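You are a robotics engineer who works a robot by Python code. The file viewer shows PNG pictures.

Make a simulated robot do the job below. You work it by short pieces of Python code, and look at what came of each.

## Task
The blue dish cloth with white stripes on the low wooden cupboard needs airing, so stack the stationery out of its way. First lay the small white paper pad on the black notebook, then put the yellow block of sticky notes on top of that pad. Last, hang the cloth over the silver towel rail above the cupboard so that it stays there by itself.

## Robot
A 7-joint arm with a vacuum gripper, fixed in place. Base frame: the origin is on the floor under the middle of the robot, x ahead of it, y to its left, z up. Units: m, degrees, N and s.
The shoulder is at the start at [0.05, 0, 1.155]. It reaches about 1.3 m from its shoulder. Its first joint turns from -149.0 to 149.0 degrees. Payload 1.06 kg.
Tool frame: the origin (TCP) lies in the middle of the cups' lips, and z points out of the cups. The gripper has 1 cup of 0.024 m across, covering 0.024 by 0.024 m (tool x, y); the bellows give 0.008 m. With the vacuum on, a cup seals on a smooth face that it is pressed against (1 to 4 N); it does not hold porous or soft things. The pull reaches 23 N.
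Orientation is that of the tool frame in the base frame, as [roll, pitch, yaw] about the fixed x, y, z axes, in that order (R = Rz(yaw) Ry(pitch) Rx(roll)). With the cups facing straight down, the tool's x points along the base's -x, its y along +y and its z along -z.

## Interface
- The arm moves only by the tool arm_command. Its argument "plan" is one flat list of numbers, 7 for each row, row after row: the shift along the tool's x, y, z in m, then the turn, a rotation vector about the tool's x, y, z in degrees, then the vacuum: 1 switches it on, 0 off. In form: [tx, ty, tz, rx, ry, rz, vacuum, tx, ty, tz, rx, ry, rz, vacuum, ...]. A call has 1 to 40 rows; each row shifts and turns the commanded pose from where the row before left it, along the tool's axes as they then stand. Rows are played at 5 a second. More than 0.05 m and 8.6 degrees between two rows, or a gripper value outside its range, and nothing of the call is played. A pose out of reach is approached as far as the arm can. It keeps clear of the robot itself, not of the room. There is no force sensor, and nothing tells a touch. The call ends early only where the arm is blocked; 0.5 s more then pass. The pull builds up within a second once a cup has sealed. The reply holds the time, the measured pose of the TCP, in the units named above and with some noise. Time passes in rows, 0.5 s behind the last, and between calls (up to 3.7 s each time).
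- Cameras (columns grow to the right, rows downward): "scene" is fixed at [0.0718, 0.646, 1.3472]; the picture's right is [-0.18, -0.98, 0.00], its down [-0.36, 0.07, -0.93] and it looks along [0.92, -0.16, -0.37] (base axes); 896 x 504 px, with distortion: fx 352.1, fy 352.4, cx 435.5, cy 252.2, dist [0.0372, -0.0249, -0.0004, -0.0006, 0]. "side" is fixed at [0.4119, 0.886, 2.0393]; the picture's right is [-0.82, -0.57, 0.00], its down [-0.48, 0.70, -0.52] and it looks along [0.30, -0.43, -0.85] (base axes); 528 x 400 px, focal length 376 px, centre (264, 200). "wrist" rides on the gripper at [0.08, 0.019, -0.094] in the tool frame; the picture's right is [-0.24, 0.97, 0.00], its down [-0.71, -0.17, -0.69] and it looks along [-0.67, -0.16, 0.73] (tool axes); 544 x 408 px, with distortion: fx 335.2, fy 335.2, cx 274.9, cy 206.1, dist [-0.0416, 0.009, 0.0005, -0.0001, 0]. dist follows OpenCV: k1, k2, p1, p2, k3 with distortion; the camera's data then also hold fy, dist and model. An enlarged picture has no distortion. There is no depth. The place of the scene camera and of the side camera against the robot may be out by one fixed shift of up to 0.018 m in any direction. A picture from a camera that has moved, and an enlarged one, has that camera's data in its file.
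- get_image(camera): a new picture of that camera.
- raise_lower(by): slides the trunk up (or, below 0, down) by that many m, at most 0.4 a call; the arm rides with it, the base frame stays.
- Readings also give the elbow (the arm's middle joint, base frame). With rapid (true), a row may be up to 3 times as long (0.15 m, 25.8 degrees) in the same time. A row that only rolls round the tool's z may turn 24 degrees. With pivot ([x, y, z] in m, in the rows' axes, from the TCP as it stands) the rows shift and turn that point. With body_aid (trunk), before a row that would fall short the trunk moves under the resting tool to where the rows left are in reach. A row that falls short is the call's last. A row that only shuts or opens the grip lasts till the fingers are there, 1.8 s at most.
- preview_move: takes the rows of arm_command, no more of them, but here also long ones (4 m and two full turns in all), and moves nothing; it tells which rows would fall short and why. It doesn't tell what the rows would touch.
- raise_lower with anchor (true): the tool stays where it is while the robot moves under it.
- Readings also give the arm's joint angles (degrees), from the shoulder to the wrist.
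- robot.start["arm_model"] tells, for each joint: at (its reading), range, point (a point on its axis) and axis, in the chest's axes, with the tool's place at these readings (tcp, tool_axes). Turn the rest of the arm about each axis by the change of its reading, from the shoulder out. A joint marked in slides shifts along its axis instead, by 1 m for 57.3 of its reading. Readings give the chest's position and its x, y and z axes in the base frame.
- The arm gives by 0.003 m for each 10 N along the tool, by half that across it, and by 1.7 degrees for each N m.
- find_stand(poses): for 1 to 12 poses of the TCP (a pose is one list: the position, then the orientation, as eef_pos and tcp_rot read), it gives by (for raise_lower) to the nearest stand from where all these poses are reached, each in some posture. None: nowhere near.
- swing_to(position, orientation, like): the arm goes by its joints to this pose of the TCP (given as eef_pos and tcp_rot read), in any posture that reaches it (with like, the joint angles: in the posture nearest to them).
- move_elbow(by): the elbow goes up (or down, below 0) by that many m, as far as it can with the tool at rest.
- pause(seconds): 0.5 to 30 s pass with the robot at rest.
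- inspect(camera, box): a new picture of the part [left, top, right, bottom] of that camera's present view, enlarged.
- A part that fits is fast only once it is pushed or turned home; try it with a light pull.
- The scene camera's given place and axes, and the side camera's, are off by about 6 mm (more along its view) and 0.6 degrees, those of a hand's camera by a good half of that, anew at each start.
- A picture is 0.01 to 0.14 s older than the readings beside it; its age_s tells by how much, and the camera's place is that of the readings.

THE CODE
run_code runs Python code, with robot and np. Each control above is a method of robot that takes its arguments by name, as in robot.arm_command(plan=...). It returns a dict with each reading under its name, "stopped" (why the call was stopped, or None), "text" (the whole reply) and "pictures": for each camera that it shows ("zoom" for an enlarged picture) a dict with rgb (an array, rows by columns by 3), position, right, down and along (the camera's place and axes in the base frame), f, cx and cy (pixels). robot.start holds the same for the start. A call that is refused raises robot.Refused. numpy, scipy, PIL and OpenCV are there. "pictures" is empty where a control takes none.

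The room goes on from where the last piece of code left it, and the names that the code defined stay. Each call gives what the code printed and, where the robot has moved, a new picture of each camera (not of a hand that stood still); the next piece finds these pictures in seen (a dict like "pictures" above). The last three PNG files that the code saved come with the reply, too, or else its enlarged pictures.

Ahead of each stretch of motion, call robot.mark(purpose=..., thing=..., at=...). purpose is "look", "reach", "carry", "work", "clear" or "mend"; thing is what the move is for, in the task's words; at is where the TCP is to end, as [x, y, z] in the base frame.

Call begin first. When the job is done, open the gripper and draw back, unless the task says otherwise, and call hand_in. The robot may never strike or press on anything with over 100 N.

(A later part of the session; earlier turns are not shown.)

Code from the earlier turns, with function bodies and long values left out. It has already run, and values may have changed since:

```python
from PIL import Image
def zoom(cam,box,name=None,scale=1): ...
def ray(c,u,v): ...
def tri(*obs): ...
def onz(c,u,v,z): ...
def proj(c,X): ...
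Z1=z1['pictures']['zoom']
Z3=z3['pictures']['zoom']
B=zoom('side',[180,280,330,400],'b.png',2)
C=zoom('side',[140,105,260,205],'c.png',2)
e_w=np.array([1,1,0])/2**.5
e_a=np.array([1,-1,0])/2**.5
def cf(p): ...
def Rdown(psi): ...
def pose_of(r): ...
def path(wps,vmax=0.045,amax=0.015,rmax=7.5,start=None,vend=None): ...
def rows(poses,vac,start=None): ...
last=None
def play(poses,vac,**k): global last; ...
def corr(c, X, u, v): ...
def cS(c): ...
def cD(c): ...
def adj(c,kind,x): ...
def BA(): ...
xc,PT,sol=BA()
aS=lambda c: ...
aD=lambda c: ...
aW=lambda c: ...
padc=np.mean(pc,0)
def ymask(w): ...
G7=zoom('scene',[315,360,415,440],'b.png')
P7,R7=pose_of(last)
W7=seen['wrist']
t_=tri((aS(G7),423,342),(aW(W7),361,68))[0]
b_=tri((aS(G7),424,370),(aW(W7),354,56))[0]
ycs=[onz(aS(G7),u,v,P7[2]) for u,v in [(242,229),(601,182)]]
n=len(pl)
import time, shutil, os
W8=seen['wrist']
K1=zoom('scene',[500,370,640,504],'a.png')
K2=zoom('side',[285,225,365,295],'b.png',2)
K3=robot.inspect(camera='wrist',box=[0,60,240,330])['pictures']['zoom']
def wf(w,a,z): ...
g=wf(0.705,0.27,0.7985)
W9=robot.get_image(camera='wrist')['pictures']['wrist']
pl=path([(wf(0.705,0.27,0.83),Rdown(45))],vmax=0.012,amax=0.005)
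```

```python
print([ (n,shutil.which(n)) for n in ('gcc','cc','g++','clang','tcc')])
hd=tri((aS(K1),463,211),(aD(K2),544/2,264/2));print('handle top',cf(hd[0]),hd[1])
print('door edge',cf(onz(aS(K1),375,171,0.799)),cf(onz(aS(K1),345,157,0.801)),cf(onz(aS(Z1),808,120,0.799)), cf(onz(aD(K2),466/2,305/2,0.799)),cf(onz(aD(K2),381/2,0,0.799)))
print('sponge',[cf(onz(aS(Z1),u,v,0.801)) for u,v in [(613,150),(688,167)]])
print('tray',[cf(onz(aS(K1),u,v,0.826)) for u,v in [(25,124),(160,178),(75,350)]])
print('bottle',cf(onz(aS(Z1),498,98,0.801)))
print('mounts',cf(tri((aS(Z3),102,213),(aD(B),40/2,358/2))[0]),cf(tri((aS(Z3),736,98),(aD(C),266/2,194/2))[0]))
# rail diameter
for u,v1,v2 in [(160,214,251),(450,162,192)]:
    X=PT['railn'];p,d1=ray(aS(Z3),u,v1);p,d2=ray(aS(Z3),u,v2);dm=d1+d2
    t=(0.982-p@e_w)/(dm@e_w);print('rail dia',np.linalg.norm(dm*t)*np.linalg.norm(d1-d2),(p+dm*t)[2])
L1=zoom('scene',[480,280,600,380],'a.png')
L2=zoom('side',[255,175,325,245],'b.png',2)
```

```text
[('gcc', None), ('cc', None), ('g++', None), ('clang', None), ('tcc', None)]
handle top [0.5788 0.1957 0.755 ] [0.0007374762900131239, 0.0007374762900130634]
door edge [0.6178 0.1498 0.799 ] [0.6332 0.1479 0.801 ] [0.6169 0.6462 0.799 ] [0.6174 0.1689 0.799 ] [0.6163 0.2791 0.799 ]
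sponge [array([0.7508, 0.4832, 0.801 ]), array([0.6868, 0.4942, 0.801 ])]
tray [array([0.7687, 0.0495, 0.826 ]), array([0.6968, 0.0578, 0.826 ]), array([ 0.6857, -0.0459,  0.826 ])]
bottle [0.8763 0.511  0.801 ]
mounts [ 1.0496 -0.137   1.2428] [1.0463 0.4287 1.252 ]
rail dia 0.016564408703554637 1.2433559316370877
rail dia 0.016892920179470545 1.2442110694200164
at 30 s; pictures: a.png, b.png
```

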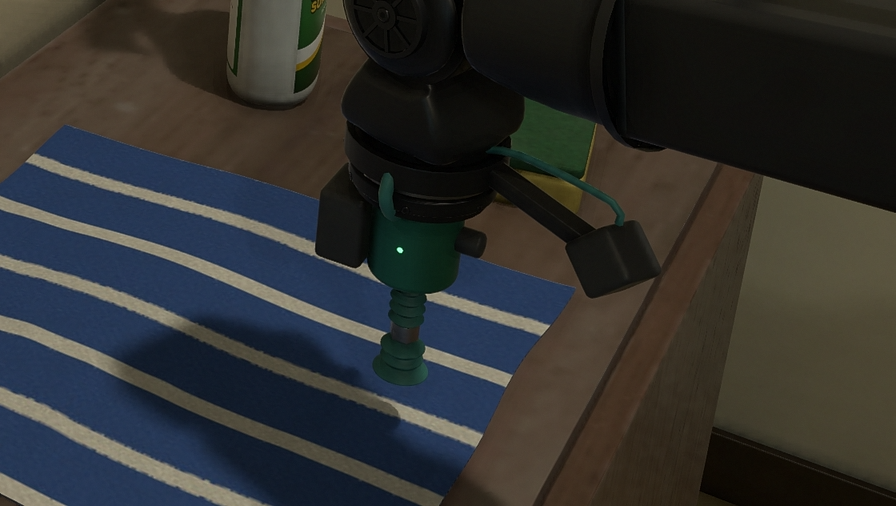

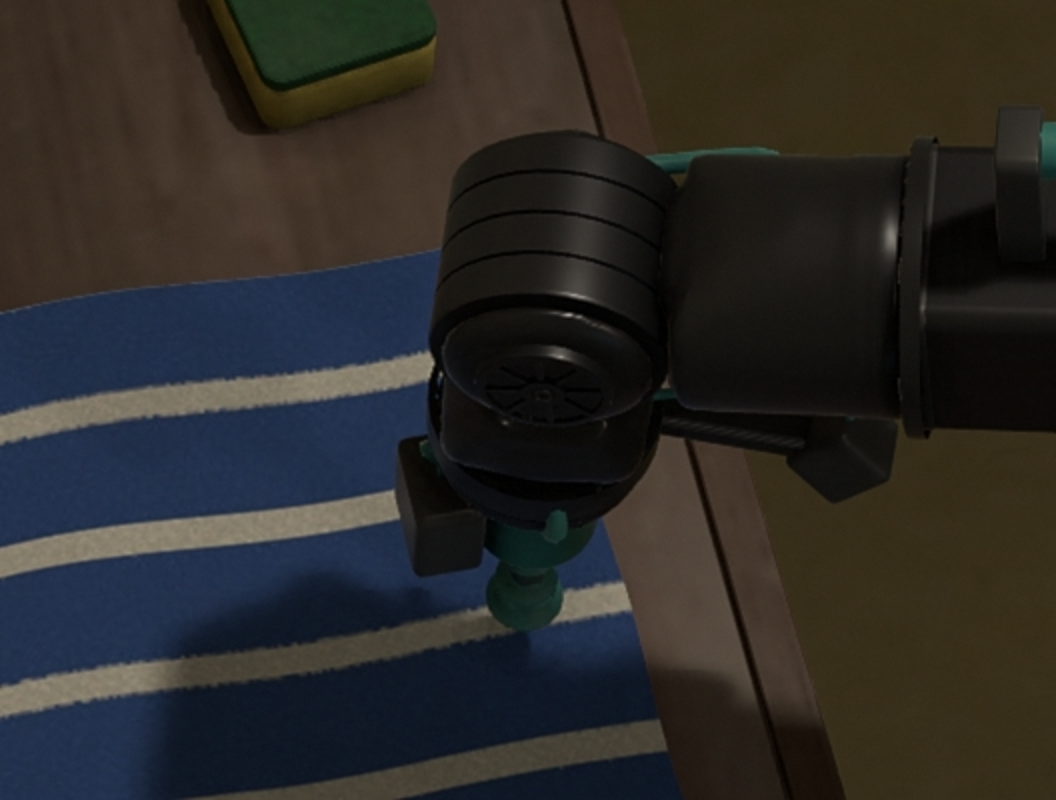

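```python
src=r'''
import numpy as np, scipy.sparse as sp, copy
from PIL import Image, ImageDraw
CYL=[(.012,0,.016),(.008,.016,.048),(.021,.048,.092),(.035,.092,.23)]
def box2(r,s,R,s0,s1):
    dr=r-R;c=(s0+s1)/2;ds=np.abs(s-c)-(s1-s0)/2;sg=np.sign(s-c)
    a=np.maximum(dr,0);b=np.maximum(ds,0);o=np.hypot(a,b)
    ins=o==0;oo=np.where(ins,1,o)
    d=np.where(ins,np.maximum(dr,ds),o)
    nr=np.where(ins,dr>ds,a/oo);ns=np.where(ins,dr<=ds,b/oo)*sg
    return d,nr,ns
class Sim:
    def __init__(s,N=11,lb=0.012,mu=0.6,mut=0.9,mur=0.5,seed=0,w0=0.662,a0=0.118,selfc=False):
        rg=np.random.default_rng(seed);s.N=N;h=0.3/(N-1);s.h=h;s.mu=mu;s.mut=mut;s.mur=mur;s.selfc=selfc
        I,J=np.meshgrid(range(N),range(N),indexing='ij');s.uv=np.c_[I.ravel(),J.ravel()]*h
        s.X=np.c_[w0+s.uv[:,0],a0+s.uv[:,1],np.full(N*N,0.803)];s.X[:,:2]+=rg.normal(0,.001,(N*N,2));s.V=0*s.X
        T=[]
        for i in range(N-1):
            for j in range(N-1):
                a,b,c,d=i*N+j,(i+1)*N+j,(i+1)*N+j+1,i*N+j+1
                T+=[(a,b,c),(a,c,d)] if (seed%2 or (i+j)%2) else [(a,b,d),(b,c,d)]
        s.T=np.array(T);E={}
        for t in T:
            for k in range(3):E.setdefault(tuple(sorted((t[k],t[(k+1)%3]))),[]).append(t[(k+2)%3])
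        e=np.array(list(E));n=N*N;m=len(e)
        s.D=sp.csr_matrix((np.r_[np.ones(m),-np.ones(m)],(np.r_[range(m),range(m)],np.r_[e[:,0],e[:,1]])),shape=(m,n));s.DT=s.D.T.tocsr()
        s.L=np.linalg.norm(s.D@s.X,axis=1)
        Q=np.zeros((n,n));cot=lambda u,v:u@v/np.linalg.norm(np.cross(u,v))
        for (a,b),o in E.items():
            if len(o)==2:
                x0,x1,x2,x3=s.X[[a,b,o[0],o[1]]];e0,e1,e2,e3,e4=x1-x0,x2-x0,x3-x0,x2-x1,x3-x1
                c1,c2,c3,c4=cot(e0,e1),cot(e0,e2),cot(-e0,e3),cot(-e0,e4);K=np.array([c3+c4,c1+c2,-c1-c3,-c2-c4])
                ix=[a,b,o[0],o[1]];Q[np.ix_(ix,ix)]+=np.outer(K,K)/h**2
        s.Q=sp.csr_matrix(Q*9.81*lb**3/h**2)
        rows=[{i:1} for i in range(n)]
        for a,b in e: rows+=[{a:f,b:1-f} for f in(.25,.5,.75)]
        for t in T: rows+=[{t[k]:.5,t[(k+1)%3]:.25,t[(k+2)%3]:.25} for k in range(3)]
        S=np.zeros((len(rows),n))
        for i,r in enumerate(rows):
            for k,v in r.items():S[i,k]=v
        s.S=S;s.Ss=sp.csr_matrix(S);s.ns=len(S);s.e=e
        s.ft=np.zeros((3,s.ns,3));s.p=np.array([.3,.27,1.]);s.u=np.array([0,0,-1.]);s.pin=None;s.dt=4e-4;s.k=0;s.snaps=[];s.rad=.0015
        U=S@s.uv;s.U=U
    def env(s,P):
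        w,a,z=P.T
        d,nw,nz=box2(np.abs(w-.825),z,.208,0.0,.801);n=np.c_[nw*np.sign(w-.825),0*d,nz];mu=np.full(len(d),s.mu)
        def mn(d2,n2,m):
            k=d2<d;d[k]=d2[k];n[k]=n2[k] if n2.ndim>1 else n2;mu[k]=m
        mn(1.05-w,np.array([-1.,0,0]),s.mu);mn(z.copy(),np.array([0,0,1.]),s.mu)
        for A,B,r in (((.982,-.155,1.2435),(.982,.458,1.2435),.008),((.579,.196,.75),(.579,.196,.6),.006),((.579,.196,.733),(.617,.196,.733),.005),((.982,.43,1.2435),(1.05,.43,1.2435),.007)):
            A=np.array(A);v=np.array(B)-A
            if abs(A[2]-z.mean())>.3:continue
            q=P-A;q-=np.clip(q@v/(v@v),0,1)[:,None]*v;l=np.sqrt((q*q).sum(1))+1e-9;mn(l-r,q/l[:,None],s.mur)
        return d,n,mu
    def tool(s,P):
        q=P-s.p;t=-(q@s.u);rv=q+t[:,None]*s.u;r=np.sqrt((rv*rv).sum(1))+1e-9
        C=np.array(CYL);d,nr,ns=box2(r[:,None],t[:,None],C[:,0],C[:,1],C[:,2]);k=d.argmin(1);i=np.arange(len(k))
        return d[i,k],nr[i,k][:,None]*rv/r[:,None]-ns[i,k][:,None]*s.u,s.mut
    def contact(s,c,idx,Si,fn,vrel,kc):
        d,n,mu=fn(Si@s.X);v=Si@s.V-vrel;vn=(v*n).sum(1);pen=np.clip(s.rad-d,0,.004)
        wgt=np.where(idx<s.N**2,1,.35)
        f=np.maximum(pen*kc*wgt*(1-np.clip(vn*10,-.6,1)),0)
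        ft=s.ft[c,idx]-(v-vn[:,None]*n)*(kc*.4*s.dt*wgt)[:,None];ft-=(ft*n).sum(1)[:,None]*n
        l=np.sqrt((ft*ft).sum(1))+1e-12;ft*=np.minimum(1,mu*f/l)[:,None];s.ft[c,idx]=ft
        f2=ft-(v-vn[:,None]*n)*(40*wgt)[:,None];l=np.sqrt((f2*f2).sum(1))+1e-12;f2*=np.minimum(1,mu*f/l)[:,None]
        return Si.T@(f[:,None]*n+f2)
    def step(s,p,u):
        dt=s.dt;vp=(p-s.p)/dt;vu=(u-s.u)/dt;s.p=p;s.u=u
        if s.k%10==0:
            P=s.Ss@s.X;de=s.env(P)[0];m=de<.008
            flat=(P[:,2]<.83)&(P[:,2]>.79)&(P[:,0]>.617+s.h)&(P[:,0]<1.0)&(np.arange(s.ns)>=s.N**2)
            s.ie=np.nonzero(m&~flat)[0];s.Se=s.S[s.ie]
            s.it=np.nonzero(s.tool(P)[0]<.009)[0]
            if s.pin is not None: s.it=s.it[np.linalg.norm(s.U[s.it]-s.U[s.pin],axis=1)>.02]
            s.St=s.S[s.it]
            if s.selfc:
                from scipy.spatial import cKDTree
                pr=cKDTree(P).query_pairs(.010,output_type='ndarray');pr=pr[np.linalg.norm(s.U[pr[:,0]]-s.U[pr[:,1]],axis=1)>.025];s.pr=pr
                s.Sp=s.Ss[pr[:,0]]-s.Ss[pr[:,1]];s.SpT=s.Sp.T.tocsr()
        s.k+=1
        e=s.D@s.X;l=np.sqrt((e*e).sum(1));e/=l[:,None];f=6e5*(l-s.L)+150*((s.D@s.V)*e).sum(1)
        F=-(s.DT@(f[:,None]*e))-s.Q@(s.X+.01*s.V)-3*s.V;F[:,2]-=9.81
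        if len(s.ie):F+=s.contact(0,s.ie,s.Se,s.env,0,1.2e5)
        if len(s.it):F+=s.contact(1,s.it,s.St,s.tool,vp+((s.St@s.X-p)@u)[:,None]*vu,3e5)
        if s.selfc and len(s.pr):
            q=s.Sp@s.X;l=np.sqrt((q*q).sum(1))+1e-9;q/=l[:,None];fn=np.maximum(.007-l,0)*1.2e4;v=s.Sp@s.V;vt=v-(v*q).sum(1)[:,None]*q
            F+=s.SpT@(fn[:,None]*(q-.5*vt/(np.sqrt((vt*vt).sum(1))+.05)[:,None]))
        if s.pin is not None:
            r=s.S[s.pin];F+=np.outer(r,4e5*(s.pinpos()-r@s.X)-200*(r@s.V-vp))
        s.V+=dt*F;s.X+=dt*s.V
    def pinpos(s):
        n=s.pn;t=-(n-(n@s.u)*s.u);l=np.linalg.norm(t)
        return s.p+(t/max(l,.15))*.012+s.u*.001
    def setpin(s,n):
        s.pn=np.array(n,float);s.pin=int(np.argmin(np.linalg.norm(s.Ss@s.X-s.pinpos(),axis=1)))
    def jump(s,p,u): s.p=np.array(p,float);s.u=np.array(u,float);s.k=0
    def move(s,p,u=None,T=None,v=.1,snap=True):
        p=np.array(p,float);u=s.u.copy() if u is None else np.array(u,float);p0,u0=s.p.copy(),s.u.copy()
        if T is None:T=max(np.linalg.norm(p-p0)/v,np.linalg.norm(u-u0)/.7,.2)
        n=int(T/s.dt)
        for i in range(n):
            f=(i+1)/n;f=f*f*(3-2*f);uu=u0+(u-u0)*f;s.step(p0+(p-p0)*f,uu/np.linalg.norm(uu))
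        if snap:s.snaps.append((s.X.copy(),s.p.copy(),s.u.copy()))
    def state(s):
        X=s.X
        if X[:,2].min()<.3:return 'floor'
        if X[:,2].min()<.83:return 'table'
        b=((X[:,0]>.982)&(X[:,2]<1.2435)).mean();f=((X[:,0]<.982)&(X[:,2]<1.2435)).mean()
        return 'air back%.2f front%.2f top%.3f low%.3f'%(b,f,X[:,2].max(),X[:,2].min())
def U(pitch,yaw=0):
    p,y=np.radians([pitch,yaw]);return np.array([np.cos(p)*np.cos(y),np.cos(p)*np.sin(y),np.sin(p)])
def draw(s,snap,view,size=200,sc=480):
    X,p,u=snap;al=np.array(view,float);al/=np.linalg.norm(al);r=np.cross(al,[0,0,1.]);r/=np.linalg.norm(r);dn=np.cross(al,r);r=-r
    c=(X.mean(0)+p)/2;pr=lambda P:[(float((q-c)@r*sc+size/2),float((q-c)@dn*sc+size/2)) for q in np.array(P,float)]
    im=Image.new('RGB',(size,size),'white');d=ImageDraw.Draw(im)
    d.polygon(pr([(.617,-.1,.801),(1.033,-.1,.801),(1.033,.64,.801),(.617,.64,.801)]),fill=(220,200,180));d.line(pr([(.617,c[1],.5),(.617,c[1],.801)]),fill='brown');d.line(pr([(1.05,c[1],.8),(1.05,c[1],1.6)]),fill='brown')
    it=[]
    for t in s.T:
        P=X[t];n=np.cross(P[1]-P[0],P[2]-P[0]);n/=np.linalg.norm(n)+1e-12;sh=.45+.55*abs(n@np.array([-.4,-.4,.82]))
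        col=(60,110,255) if n@al<0 else (255,140,60);it.append((P.mean(0)@al,pr(P),tuple(int(k*sh) for k in col)))
    e1=np.cross(u,[0.1,1,0.05]);e1/=np.linalg.norm(e1);e2=np.cross(u,e1)
    def cyl(A,ax,e1,e2,R,s0,s1,col,st=.012):
        ss=np.linspace(s0,s1,max(2,int((s1-s0)/st)+1))
        for a,b in zip(ss[:-1],ss[1:]):
            for k in range(8):
                v1=R*(np.cos(k*np.pi/4)*e1+np.sin(k*np.pi/4)*e2);v2=R*(np.cos((k+1)*np.pi/4)*e1+np.sin((k+1)*np.pi/4)*e2)
                P=np.array([A+ax*a+v1,A+ax*b+v1,A+ax*b+v2,A+ax*a+v2]);it.append((P.mean(0)@al,pr(P),col))
    for i,(R,s0,s1) in enumerate(CYL):cyl(p,-u,e1,e2,R,s0,s1,[(0,200,0),(0,150,0),(0,110,0),(70,70,70)][i])
    if c[2]>1:cyl(np.array([.982,-.155,1.2435]),np.array([0,1.,0]),np.array([1.,0,0]),np.array([0,0,1.]),.008,0,.61,(200,0,0),.02)
    for _,P,col in sorted(it,key=lambda x:-x[0]):d.polygon(P,fill=col)
    return im
def sheet(sims,name,views=((0.02,1,-.05),(1,.5,-.6)),sel=None,size=200):
    rows=[]
    for s in sims:
        sn=s.snaps if sel is None else [s.snaps[i] for i in sel]
        for v in views:rows.append(np.hstack([np.array(draw(s,x,v,size,size*2.4)) for x in sn]))
    W=max(r.shape[1] for r in rows);Image.fromarray(np.vstack([np.pad(r,((0,2),(0,W-r.shape[1]),(0,0))) for r in rows])).save(name)
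'''
open('clothmodel.py','w').write(src)
import sys;sys.path.insert(0,os.getcwd())
import clothmodel as cm,importlib;importlib.reload(cm)
t=time.time();s=cm.Sim();s.move(s.p,T=.2,snap=False)
s.jump((.80,.27,.803),(0,0,-1));s.setpin((0,0,1));s.move((.64,.28,.803),v=.12);s.pin=None;s.move((.64,.28,.83),T=.4)
print(time.time()-t,s.state(),s.X[:,2].min())
s.jump((.60,.28,.77),cm.U(0));s.move((.6145,.28,.77),T=.3,snap=False);s.setpin((-1,0,0));print(s.U[s.pin])
s.move((.6145,.28,.68),v=.12);s.move((.6145,.28,.57),v=.12);s.move((.608,.28,.57),cm.U(35));s.pin=None;s.move((.5,.28,.62),v=.15);s.move(s.p,T=.5)
print(time.time()-t,s.state());cm.sheet([s],'a.png')
```

```text
2.5608532428741455 table 0.6992553398816133
[0.0675 0.15  ]
8.629699945449829 table
at 30 s; pictures: a.png
```

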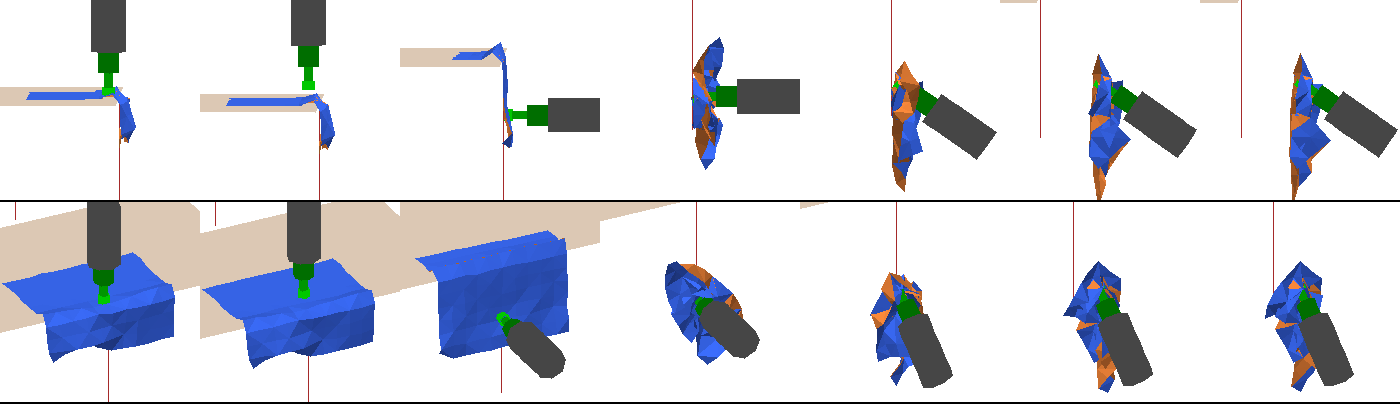

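```python
src=open('clothmodel.py').read()
src=src.replace("""        return d[i,k],nr[i,k][:,None]*rv/r[:,None]-ns[i,k][:,None]*s.u,s.mut""",
"""        d=d[i,k];n=nr[i,k][:,None]*rv/r[:,None]-ns[i,k][:,None]*s.u
        if s.cam:
            for A,B,R in caps(s.p,s.u,s.roll):
                v=B-A;q=P-A;q-=np.clip(q@v/(v@v),0,1)[:,None]*v;l=np.sqrt((q*q).sum(1))+1e-9;m=l-R<d
                if m.any():d[m]=l[m]-R;n[m]=q[m]/l[m][:,None]
        return d,n,s.mut""")
src=src.replace("class Sim:","""def caps(p,u,roll):
    h=np.hypot(u[0],u[1]);sd=np.array([-u[1],u[0],0])/h if h>1e-3 else np.array([0,1.,0]);up=np.array([u[1]*sd[2]-u[2]*sd[1],u[2]*sd[0]-u[0]*sd[2],u[0]*sd[1]-u[1]*sd[0]])
    x=np.cos(np.radians(roll))*up+np.sin(np.radians(roll))*sd
    return [(p+x*.082-u*.096,p+x*.09-u*.104,.018),(p+x*.03-u*.12,p+x*.08-u*.105,.006),(p-x*.03-u*.06,p-x*.03-u*.08,.014)]
class Sim:
    cam=False;roll=90.""")
src=src.replace("s.snaps.append((s.X.copy(),s.p.copy(),s.u.copy()))","s.snaps.append((s.X.copy(),s.p.copy(),s.u.copy(),s.roll))").replace("X,p,u=snap;","X,p,u,roll=snap;")
src=src.replace("def move(s,p,u=None,T=None,v=.1,snap=True):","def move(s,p,u=None,T=None,v=.1,snap=True,roll=None):").replace("        n=int(T/s.dt)\n","        n=int(T/s.dt);r0=s.roll;r1=r0 if roll is None else roll\n").replace("uu=u0+(u-u0)*f;","uu=u0+(u-u0)*f;s.roll=r0+(r1-r0)*f;")
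src=src.replace("    if c[2]>1:cyl","""    if s.cam:
        for A,B,R in caps(p,u,roll):
            v=B-A;L=np.linalg.norm(v);v=v/L;f1=np.cross(v,[.3,.2,.9]);f1/=np.linalg.norm(f1);cyl(A,v,f1,np.cross(v,f1),R,-R*.7,L+R*.7,(40,40,40))
    if c[2]>1:cyl""")
open('clothmodel.py','w').write(src);importlib.reload(cm)
import multiprocessing as mp
PAR=[dict(N=11,lb=.004,mu=.6,mut=1.,mur=.6,seed=0),dict(N=13,lb=.012,mu=.8,mut=1.2,mur=.8,seed=1),dict(N=9,lb=.01,mu=1.,mut=1.,mur=1.,seed=3),dict(N=13,lb=.02,mu=.5,mut=.8,mur=.4,seed=2),dict(N=15,lb=.008,mu=.6,mut=.9,mur=.5,seed=5,selfc=True),dict(N=11,lb=.015,mu=.6,mut=.6,mur=.6,seed=7,selfc=True)]
def pmap(f,items):
    ctx=mp.get_context('fork');qs=[]
    def wk(c,its): c.send([f(i) for i in its]);c.close()
    for k in range(2):
        a,b=ctx.Pipe();p=ctx.Process(target=wk,args=(b,items[k::2]));p.start();b.close();qs.append((a,p))
    res=[a.recv() for a,p in qs];[p.join() for a,p in qs]
    out=[None]*len(items);out[0::2]=res[0];out[1::2]=res[1];return out
def stage1(par,wp=.825):
    s=cm.Sim(**par);s.move(s.p,T=.2,snap=False)
    s.jump((wp,.27,.803),(0,0,-1));s.setpin((0,0,1));s.move((.64,.29,.803),v=.12,snap=False);s.pin=None;s.move((.64,.29,.83),T=.4);return s
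def planA(par):
    s=stage1(par);s.cam=True;s.roll=90
    s.jump((.604,.29,s.X[:,2].min()-.03),cm.U(68));s.move((.604,.29,.74),v=.1);s.move((.604,.29,.815),v=.1);s.move((.64,.29,.87),cm.U(40),v=.1)
    s.move((.76,.29,.96),cm.U(35),v=.12);s.move((.8,.29,1.1),v=.15);s.move(s.p,T=.4,snap=False);return s
t=time.time();SA=pmap(planA,PAR);print(time.time()-t,[s.state() for s in SA])
cm.sheet(SA[:3],'a.png');cm.sheet(SA[3:],'b.png')
```

```text
Traceback (most recent call last):
  File "code22", line 22, in <module>
    open('clothmodel.py','w').write(src);importlib.reload(cm)
                                         ~~~~~~~~~~~~~~~~^^^^
ImportError: module clothmodel not in sys.modules
at 30 s; pictures: none, as the robot has not moved
```

```python
import types
def load():
    m=types.SimpleNamespace();d={'__name__':'clothmodel'};exec(open('clothmodel.py').read(),d);m.__dict__.update(d);return m
cm=load()
import multiprocessing as mp
PAR=[dict(N=11,lb=.004,mu=.6,mut=1.,mur=.6,seed=0),dict(N=13,lb=.012,mu=.8,mut=1.2,mur=.8,seed=1),dict(N=9,lb=.01,mu=1.,mut=1.,mur=1.,seed=3),dict(N=13,lb=.02,mu=.5,mut=.8,mur=.4,seed=2),dict(N=15,lb=.008,mu=.6,mut=.9,mur=.5,seed=5,selfc=True),dict(N=11,lb=.015,mu=.6,mut=.6,mur=.6,seed=7,selfc=True)]
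def clone(d):
    import copy
    s=cm.Sim.__new__(cm.Sim);s.__dict__.update(d if isinstance(d,dict) else d.__dict__)
    for k in('X','V','ft','p','u'):setattr(s,k,getattr(s,k).copy())
    s.snaps=list(s.snaps);s.k=0;return s
def pmap(f,items):
    ctx=mp.get_context('fork');qs=[]
    def wk(c,its): c.send([f(i).__dict__ for i in its]);c.close()
    for k in range(2):
        a,b=ctx.Pipe();p=ctx.Process(target=wk,args=(b,items[k::2]));p.start();b.close();qs.append((a,p))
    res=[a.recv() for a,p in qs];[p.join() for a,p in qs]
    out=[None]*len(items);out[0::2]=res[0];out[1::2]=res[1];return [clone(d) for d in out]
def stage1(par,wp=.825):
    s=cm.Sim(**par);s.move(s.p,T=.2,snap=False)
    s.jump((wp,.27,.803),(0,0,-1));s.setpin((0,0,1));s.move((.64,.29,.803),v=.12,snap=False);s.pin=None;s.move((.64,.29,.83),T=.4);return s
def planA(par):
    s=stage1(par);s.cam=True;s.roll=90
    s.jump((.604,.29,s.X[:,2].min()-.03),cm.U(68));s.move((.604,.29,.74),v=.1);s.move((.604,.29,.815),v=.1);s.move((.64,.29,.87),cm.U(40),v=.1)
    s.move((.76,.29,.96),cm.U(35),v=.12);s.move((.8,.29,1.1),v=.15);s.move(s.p,T=.4,snap=False);return s
t=time.time();SA=pmap(planA,PAR);print(time.time()-t,[s.state() for s in SA])
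cm.sheet(SA[:3],'a.png');cm.sheet(SA[3:],'b.png')
```

```text
44.74303317070007 ['air back0.00 front1.00 top1.112 low0.844', 'air back0.00 front1.00 top1.116 low0.838', 'air back0.00 front1.00 top1.115 low0.892', 'air back0.00 front1.00 top1.108 low0.882', 'table', 'table']
at 30 s; pictures: a.png, b.png
```

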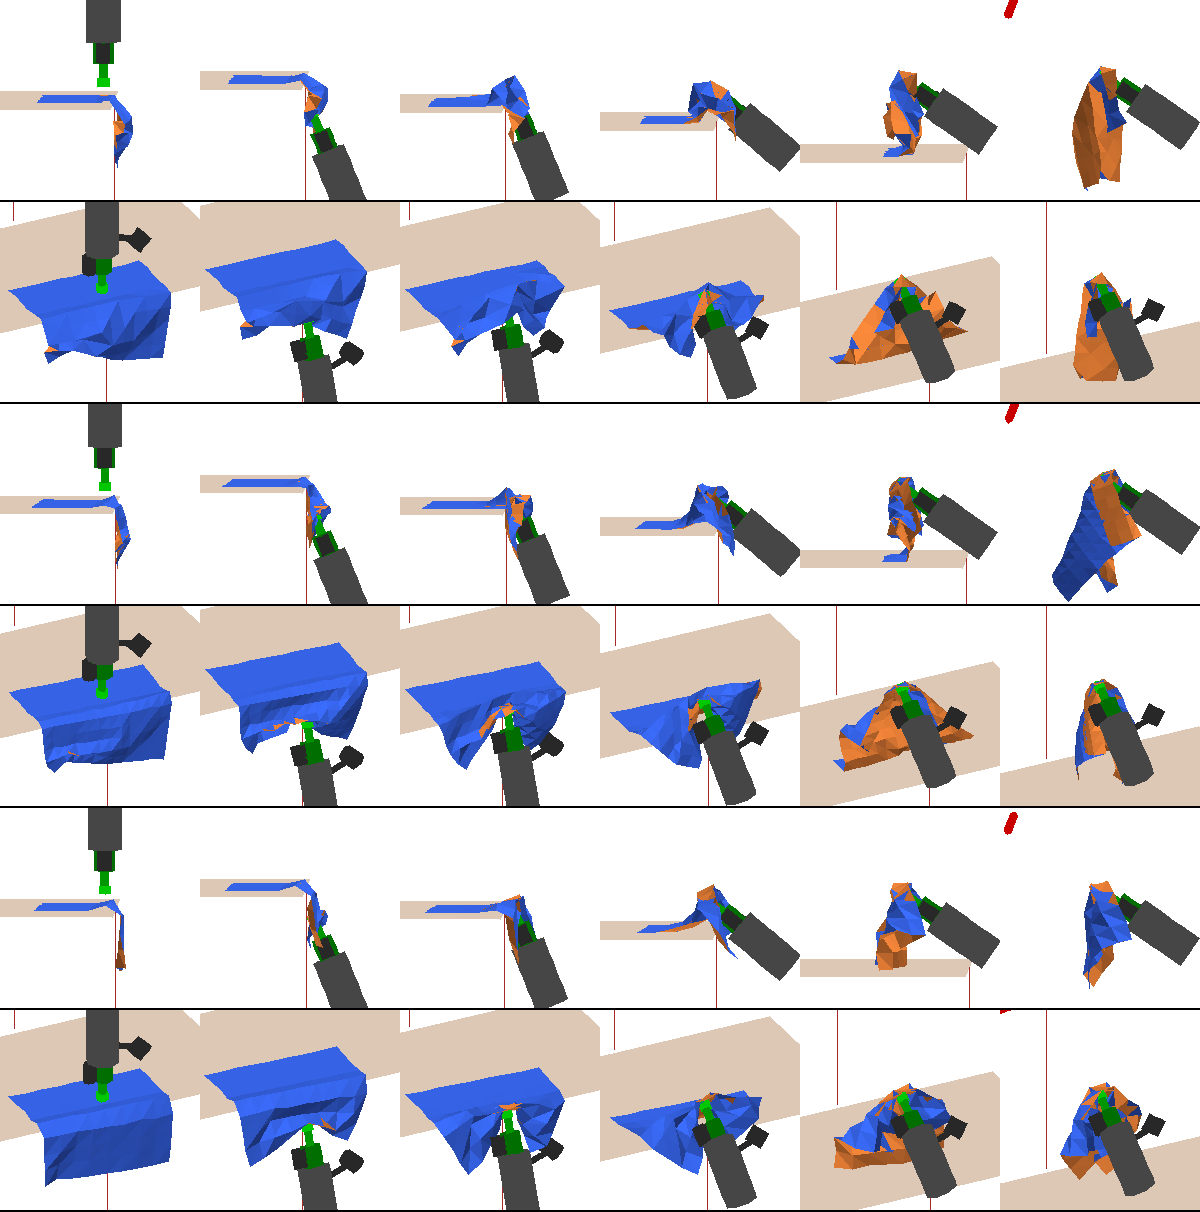

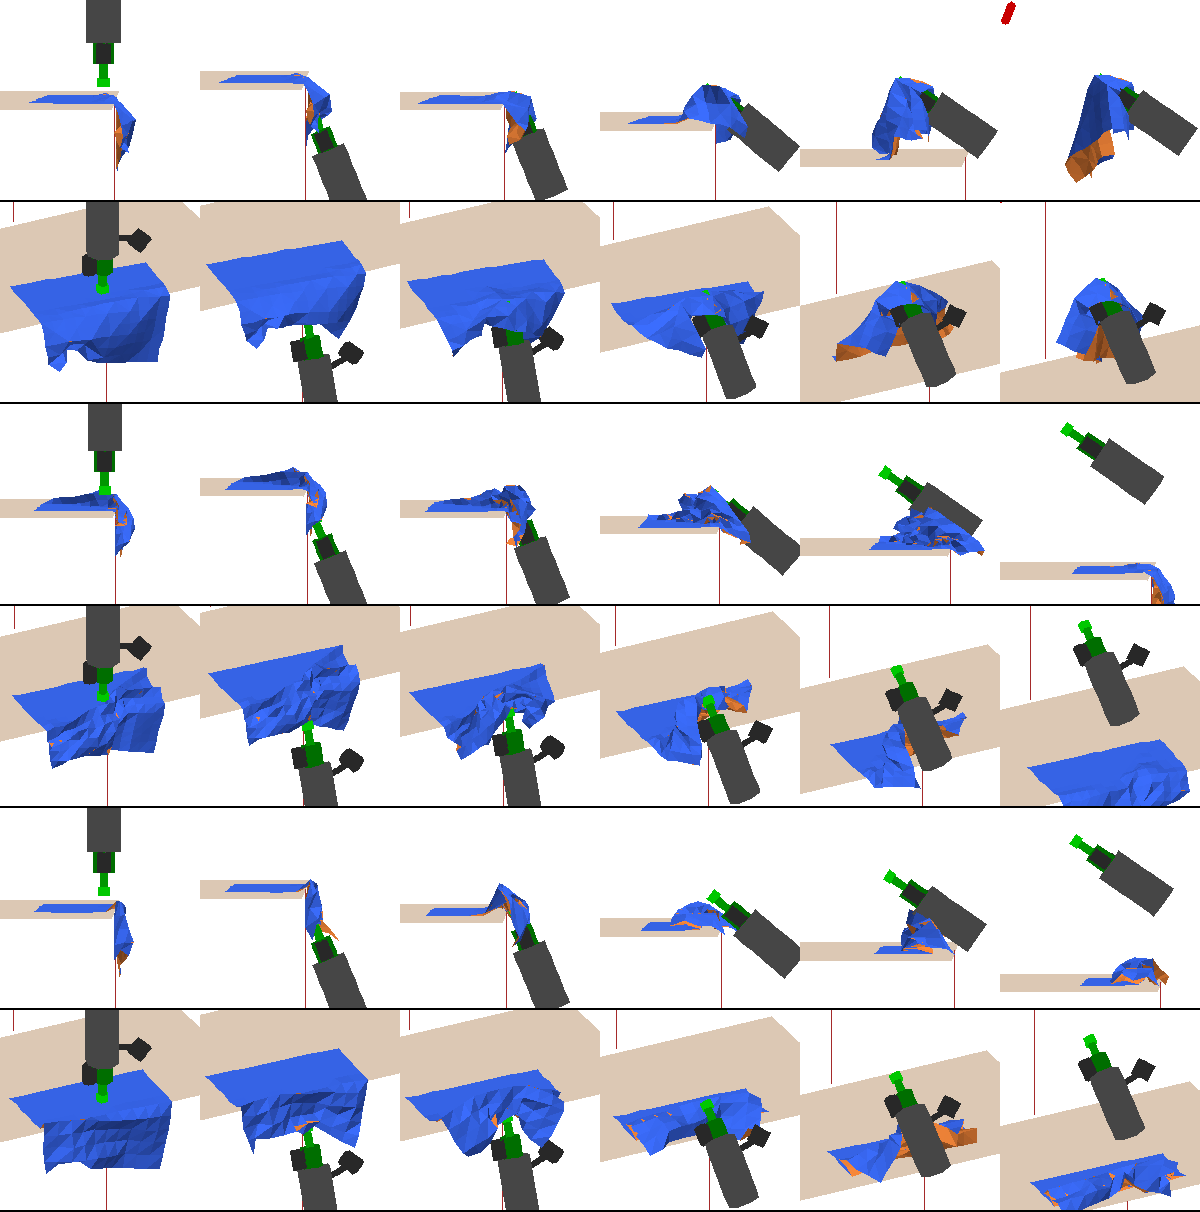

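```python
src=open('clothmodel.py').read()
src=src.replace("fn=np.maximum(.007-l,0)*1.2e4;","fn=np.maximum(.007-l,0)*2.5e3;").replace("+.05)[:,None]))","+.1)[:,None]))")
open('clothmodel.py','w').write(src);cm=load()
SA[4:]=pmap(planA,PAR[4:]);print([s.state() for s in SA])
def up(s0):
    s=clone(s0);s.snaps=[];L=s.p[2]-s.X[:,2].min();s.Lh=L
    s.move((.86,.22,1.2435+L+.03),v=.25,snap=False);return s
def settle(s): s.move(s.p,T=1.2);return s
def trGap(s0):
    s=up(s0);z=s.p[2]
    s.move((1.035,.22,z),cm.U(25),v=.15);s.move(s.p,T=.5,snap=False)
    s.move((1.035,.22,1.36),cm.U(10),v=.12);s.move((.96,.22,1.31),cm.U(0),v=.1);s.move((.92,.22,1.24),cm.U(-30),v=.1);s.move((.90,.22,1.22),cm.U(-80),v=.1);s.move((.85,.22,1.35),v=.1);return settle(s)
def trFront(s0):
    s=clone(s0);s.snaps=[]
    s.move((.86,.22,1.36),cm.U(25),v=.2);s.move((1.03,.22,1.34),cm.U(15),v=.12);s.move((1.03,.22,1.285),cm.U(0),v=.1);s.move((1.025,.22,1.26),cm.U(-45),v=.1);s.move((1.02,.22,1.25),cm.U(-85),v=.1);s.move((1.0,.22,1.38),v=.1);return settle(s)
ok=[s for s in SA if s.state().startswith('air')]
t=time.time();T1=pmap(trGap,ok);print(time.time()-t,[s.state() for s in T1]);cm.sheet(T1,'a.png',views=((0.02,1,-.05),))
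T2=pmap(trFront,ok);print(time.time()-t,[s.state() for s in T2]);cm.sheet(T2,'b.png',views=((0.02,1,-.05),))
```

```text
['air back0.00 front1.00 top1.112 low0.844', 'air back0.00 front1.00 top1.116 low0.838', 'air back0.00 front1.00 top1.115 low0.892', 'air back0.00 front1.00 top1.108 low0.882', 'table', 'table']
35.50448775291443 ['table', 'air back0.48 front0.30 top1.271 low1.024', 'air back0.38 front0.10 top1.307 low1.130', 'air back0.46 front0.38 top1.270 low1.062']
67.64624047279358 ['air back0.02 front0.37 top1.411 low1.112', 'table', 'table', 'table']
at 30 s; pictures: a.png, b.png
```

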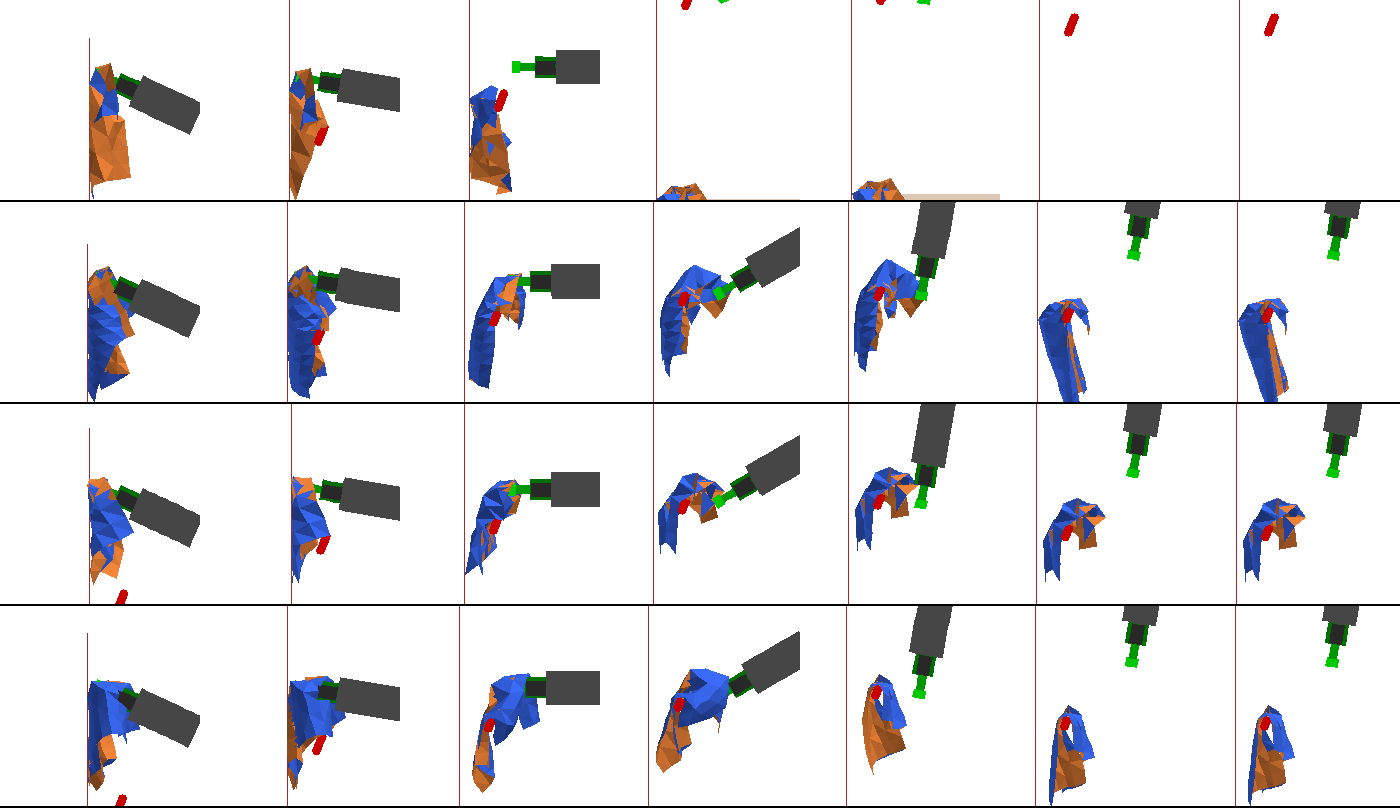

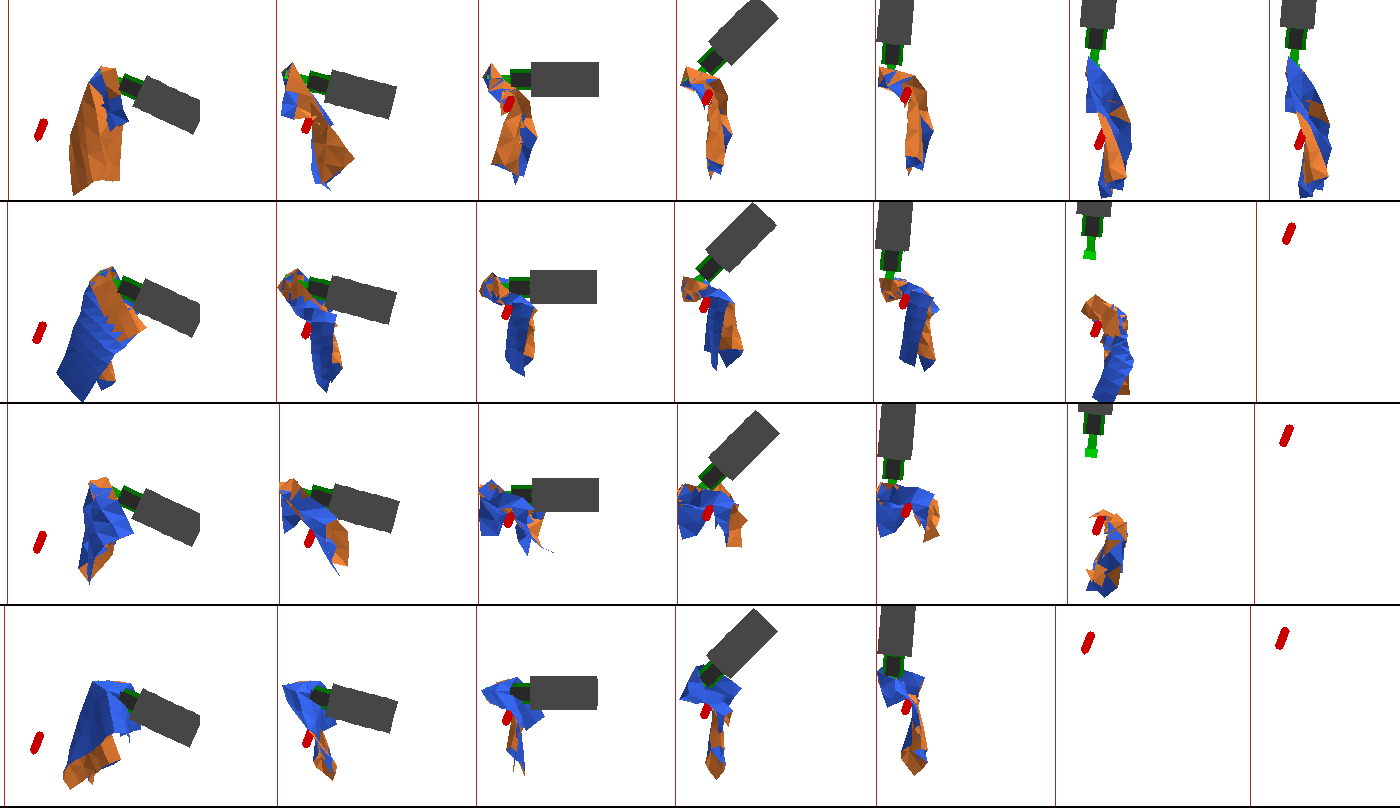

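```python
PAR=PAR+[dict(N=15,lb=.005,mu=.8,mut=1.,mur=.8,seed=9),dict(N=9,lb=.006,mu=.7,mut=1.,mur=.7,seed=11,selfc=True)]
t=time.time();S1=pmap(lambda p:stage1(p,.815),PAR)
def fin(s,pitch=45):
    s.move((.74,.29,.97),cm.U(pitch),v=.13);s.move((.8,.29,1.15),v=.2);s.move(s.p,T=.3,snap=False);return s
def hookA(s0,pitch):
    s=clone(s0);s.cam=True;w=.617-.012*abs(np.sin(np.radians(pitch)))-.0015
    s.jump((w,.29,s.X[:,2].min()-.025),cm.U(pitch));s.move((w,.29,.74),v=.12);s.move((w,.29,.82),v=.12);s.move((.65,.29,.88),cm.U(max(min(pitch,50),25)),v=.12);return fin(s)
R={}
for pitch in (68,0):
    R[pitch]=pmap(lambda s:hookA(s,pitch),S1);print(pitch,time.time()-t,[s.state()[-8:] for s in R[pitch]])
cm.sheet(R[68],'a.png',views=((1,.5,-.6),),size=170);cm.sheet(R[0],'b.png',views=((1,.5,-.6),),size=170)
```

```text
68 52.453264236450195 ['low0.920', 'low0.869', 'low0.859', 'low0.905', 'table', 'table', 'low0.836', 'low0.912']
0 94.33412885665894 ['low0.937', 'low0.877', 'low0.863', 'low0.935', 'table', 'low0.895', 'low0.858', 'low0.867']
at 30 s; pictures: a.png, b.png
```

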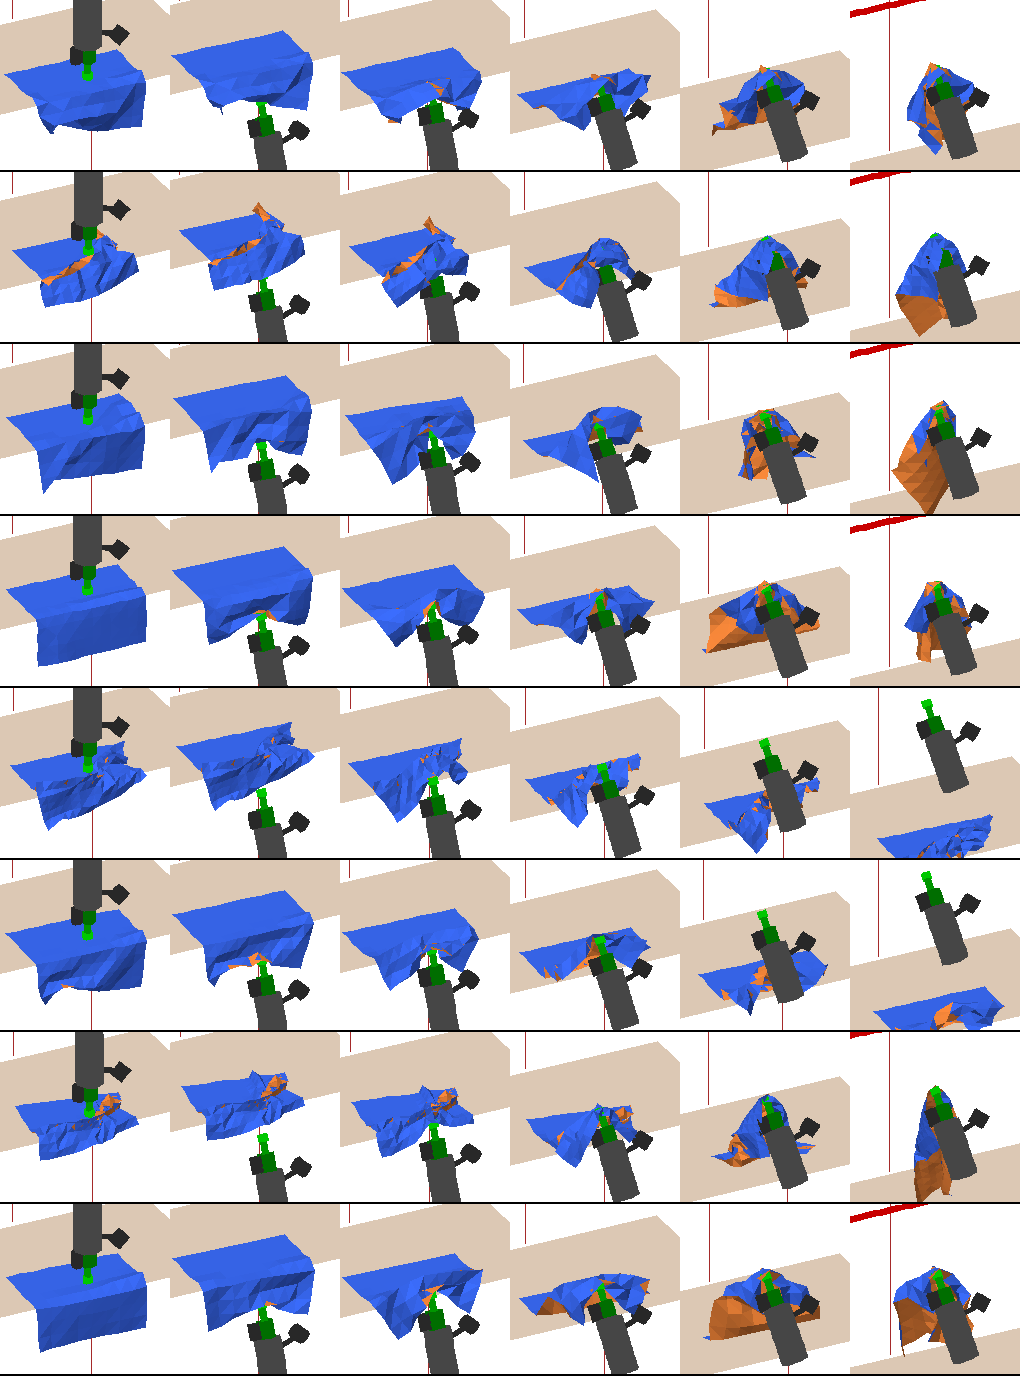

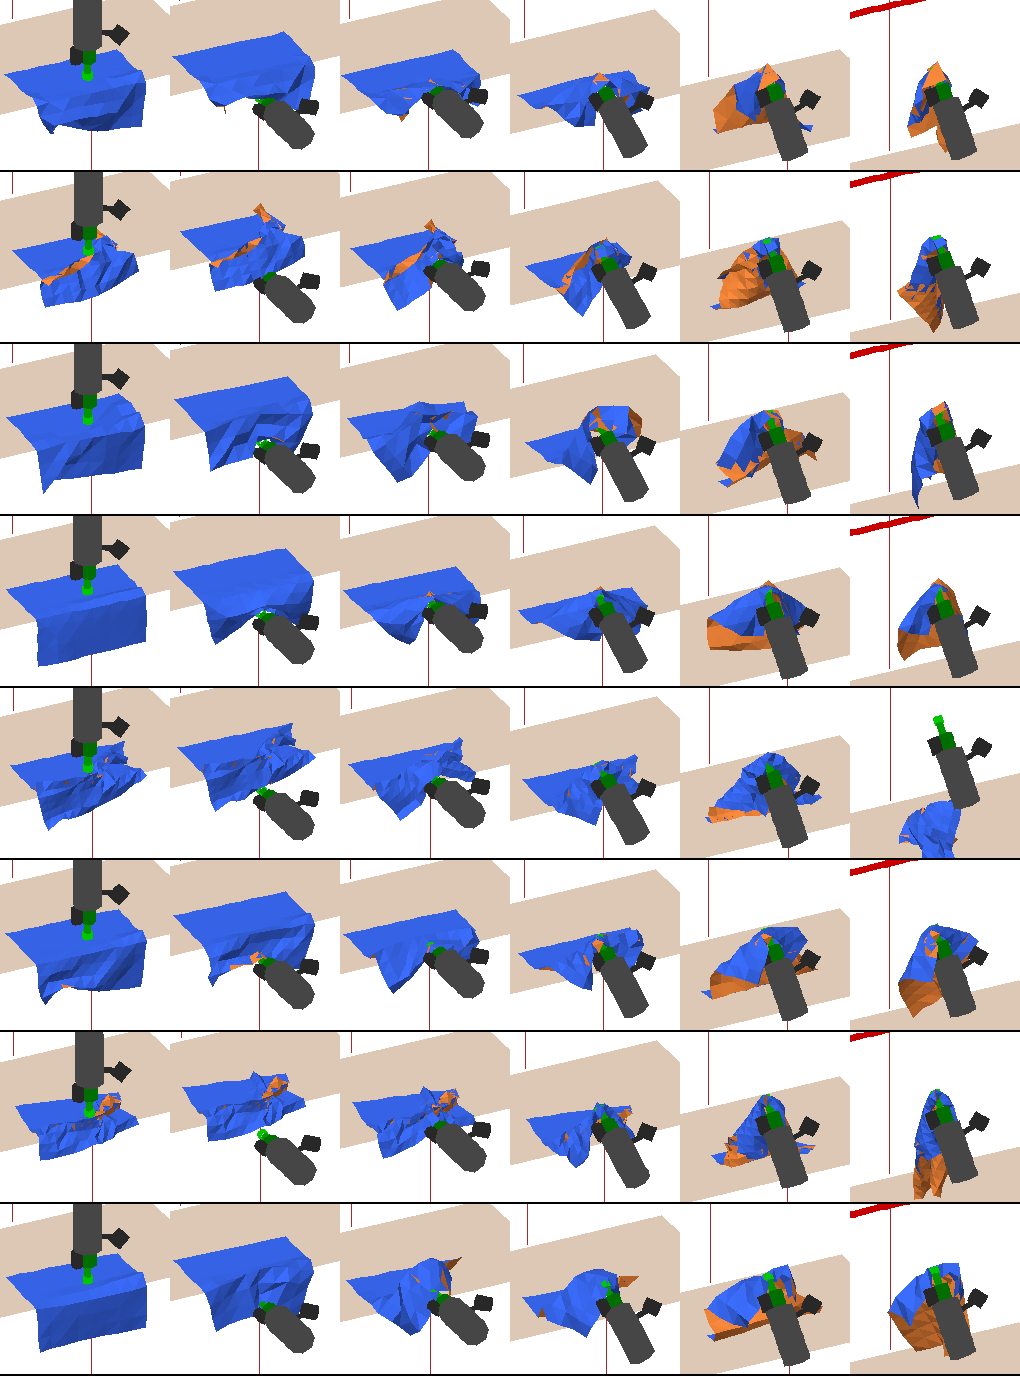

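```python
robot.mark(purpose='reach',thing='blue dish cloth',at=[float(v) for v in wf(0.815,0.27,0.798)])
pl=path([(wf(0.795,0.27,0.826),Rdown(45)),(wf(0.815,0.27,0.81),Rdown(45)),(wf(0.815,0.27,0.798),Rdown(45))],vmax=0.03,amax=0.01,vend=0.004)
r=play(pl,0)
robot.mark(purpose='work',thing='blue dish cloth',at=[float(v) for v in wf(0.645,0.305,0.798)])
pl=path([(wf(0.755,0.292,0.798),Rdown(45))],vmax=0.014,amax=0.005)
r=play(pl,0)
L1=zoom('scene',[390,280,600,440],'a.png')
```

```text
n 7 stopped None pos [0.7671 0.385  0.7985] err [-0.0001 -0.0004  0.0005] ang 0.37 joints [-28.3, 78.6, 10.6, 9.5, 0.0, -78.9, -16.9] chest [0.0, -0.0007, 1.1558]
n 7 stopped None pos [0.7419 0.3269 0.7979] err [ 0.0016 -0.0005 -0.0001] ang 0.46 joints [-25.3, 77.9, 9.2, 8.1, 0.0, -78.2, -19.8] chest [0.0, -0.0006, 1.1557]
at 33 s; pictures: scene, wrist, side, a.png
```

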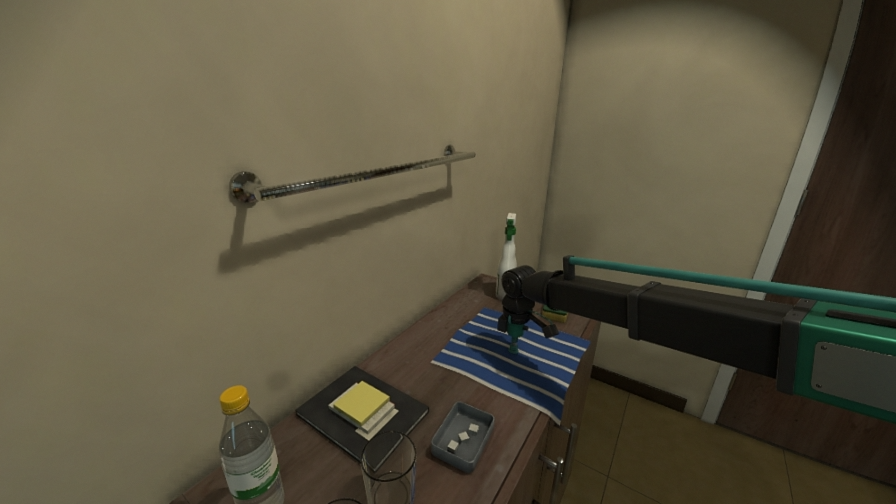

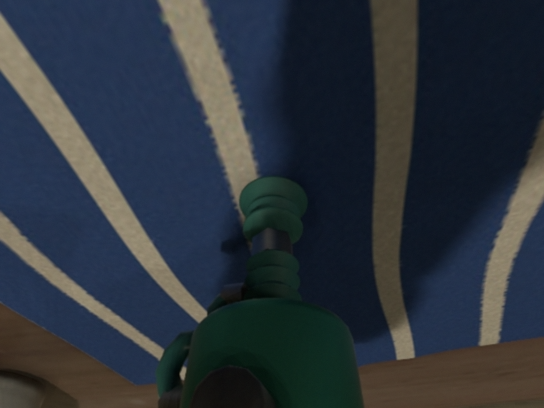

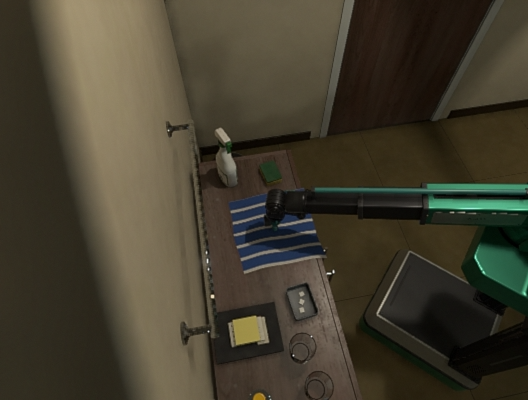

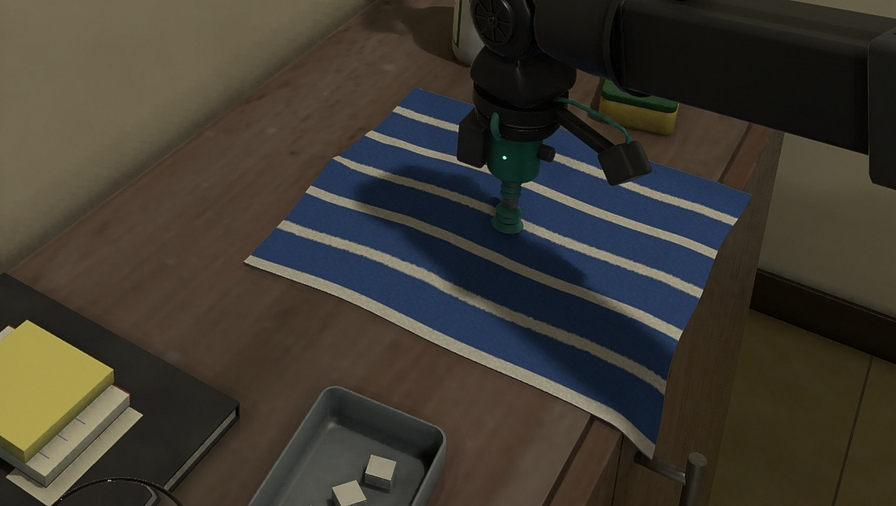

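```python
robot.mark(purpose='work',thing='blue dish cloth',at=[float(v) for v in wf(0.652,0.31,0.798)])
pl=path([(wf(0.70,0.308,0.798),Rdown(45)),(wf(0.652,0.31,0.798),Rdown(45))],vmax=0.014,amax=0.005)
r=play(pl,0)
L1=zoom('scene',[460,320,660,490],'a.png')
L2=zoom('side',[240,180,350,280],'b.png',2)
```

```text
n 10 stopped None pos [0.6803 0.2427 0.7977] err [ 0.0001  0.0009 -0.0003] ang 0.46 joints [-21.1, 76.4, 6.7, 5.7, 0.0, -76.7, -24.1] chest [0.0, -0.0007, 1.1557]
at 36 s; pictures: scene, wrist, side, a.png, b.png
```

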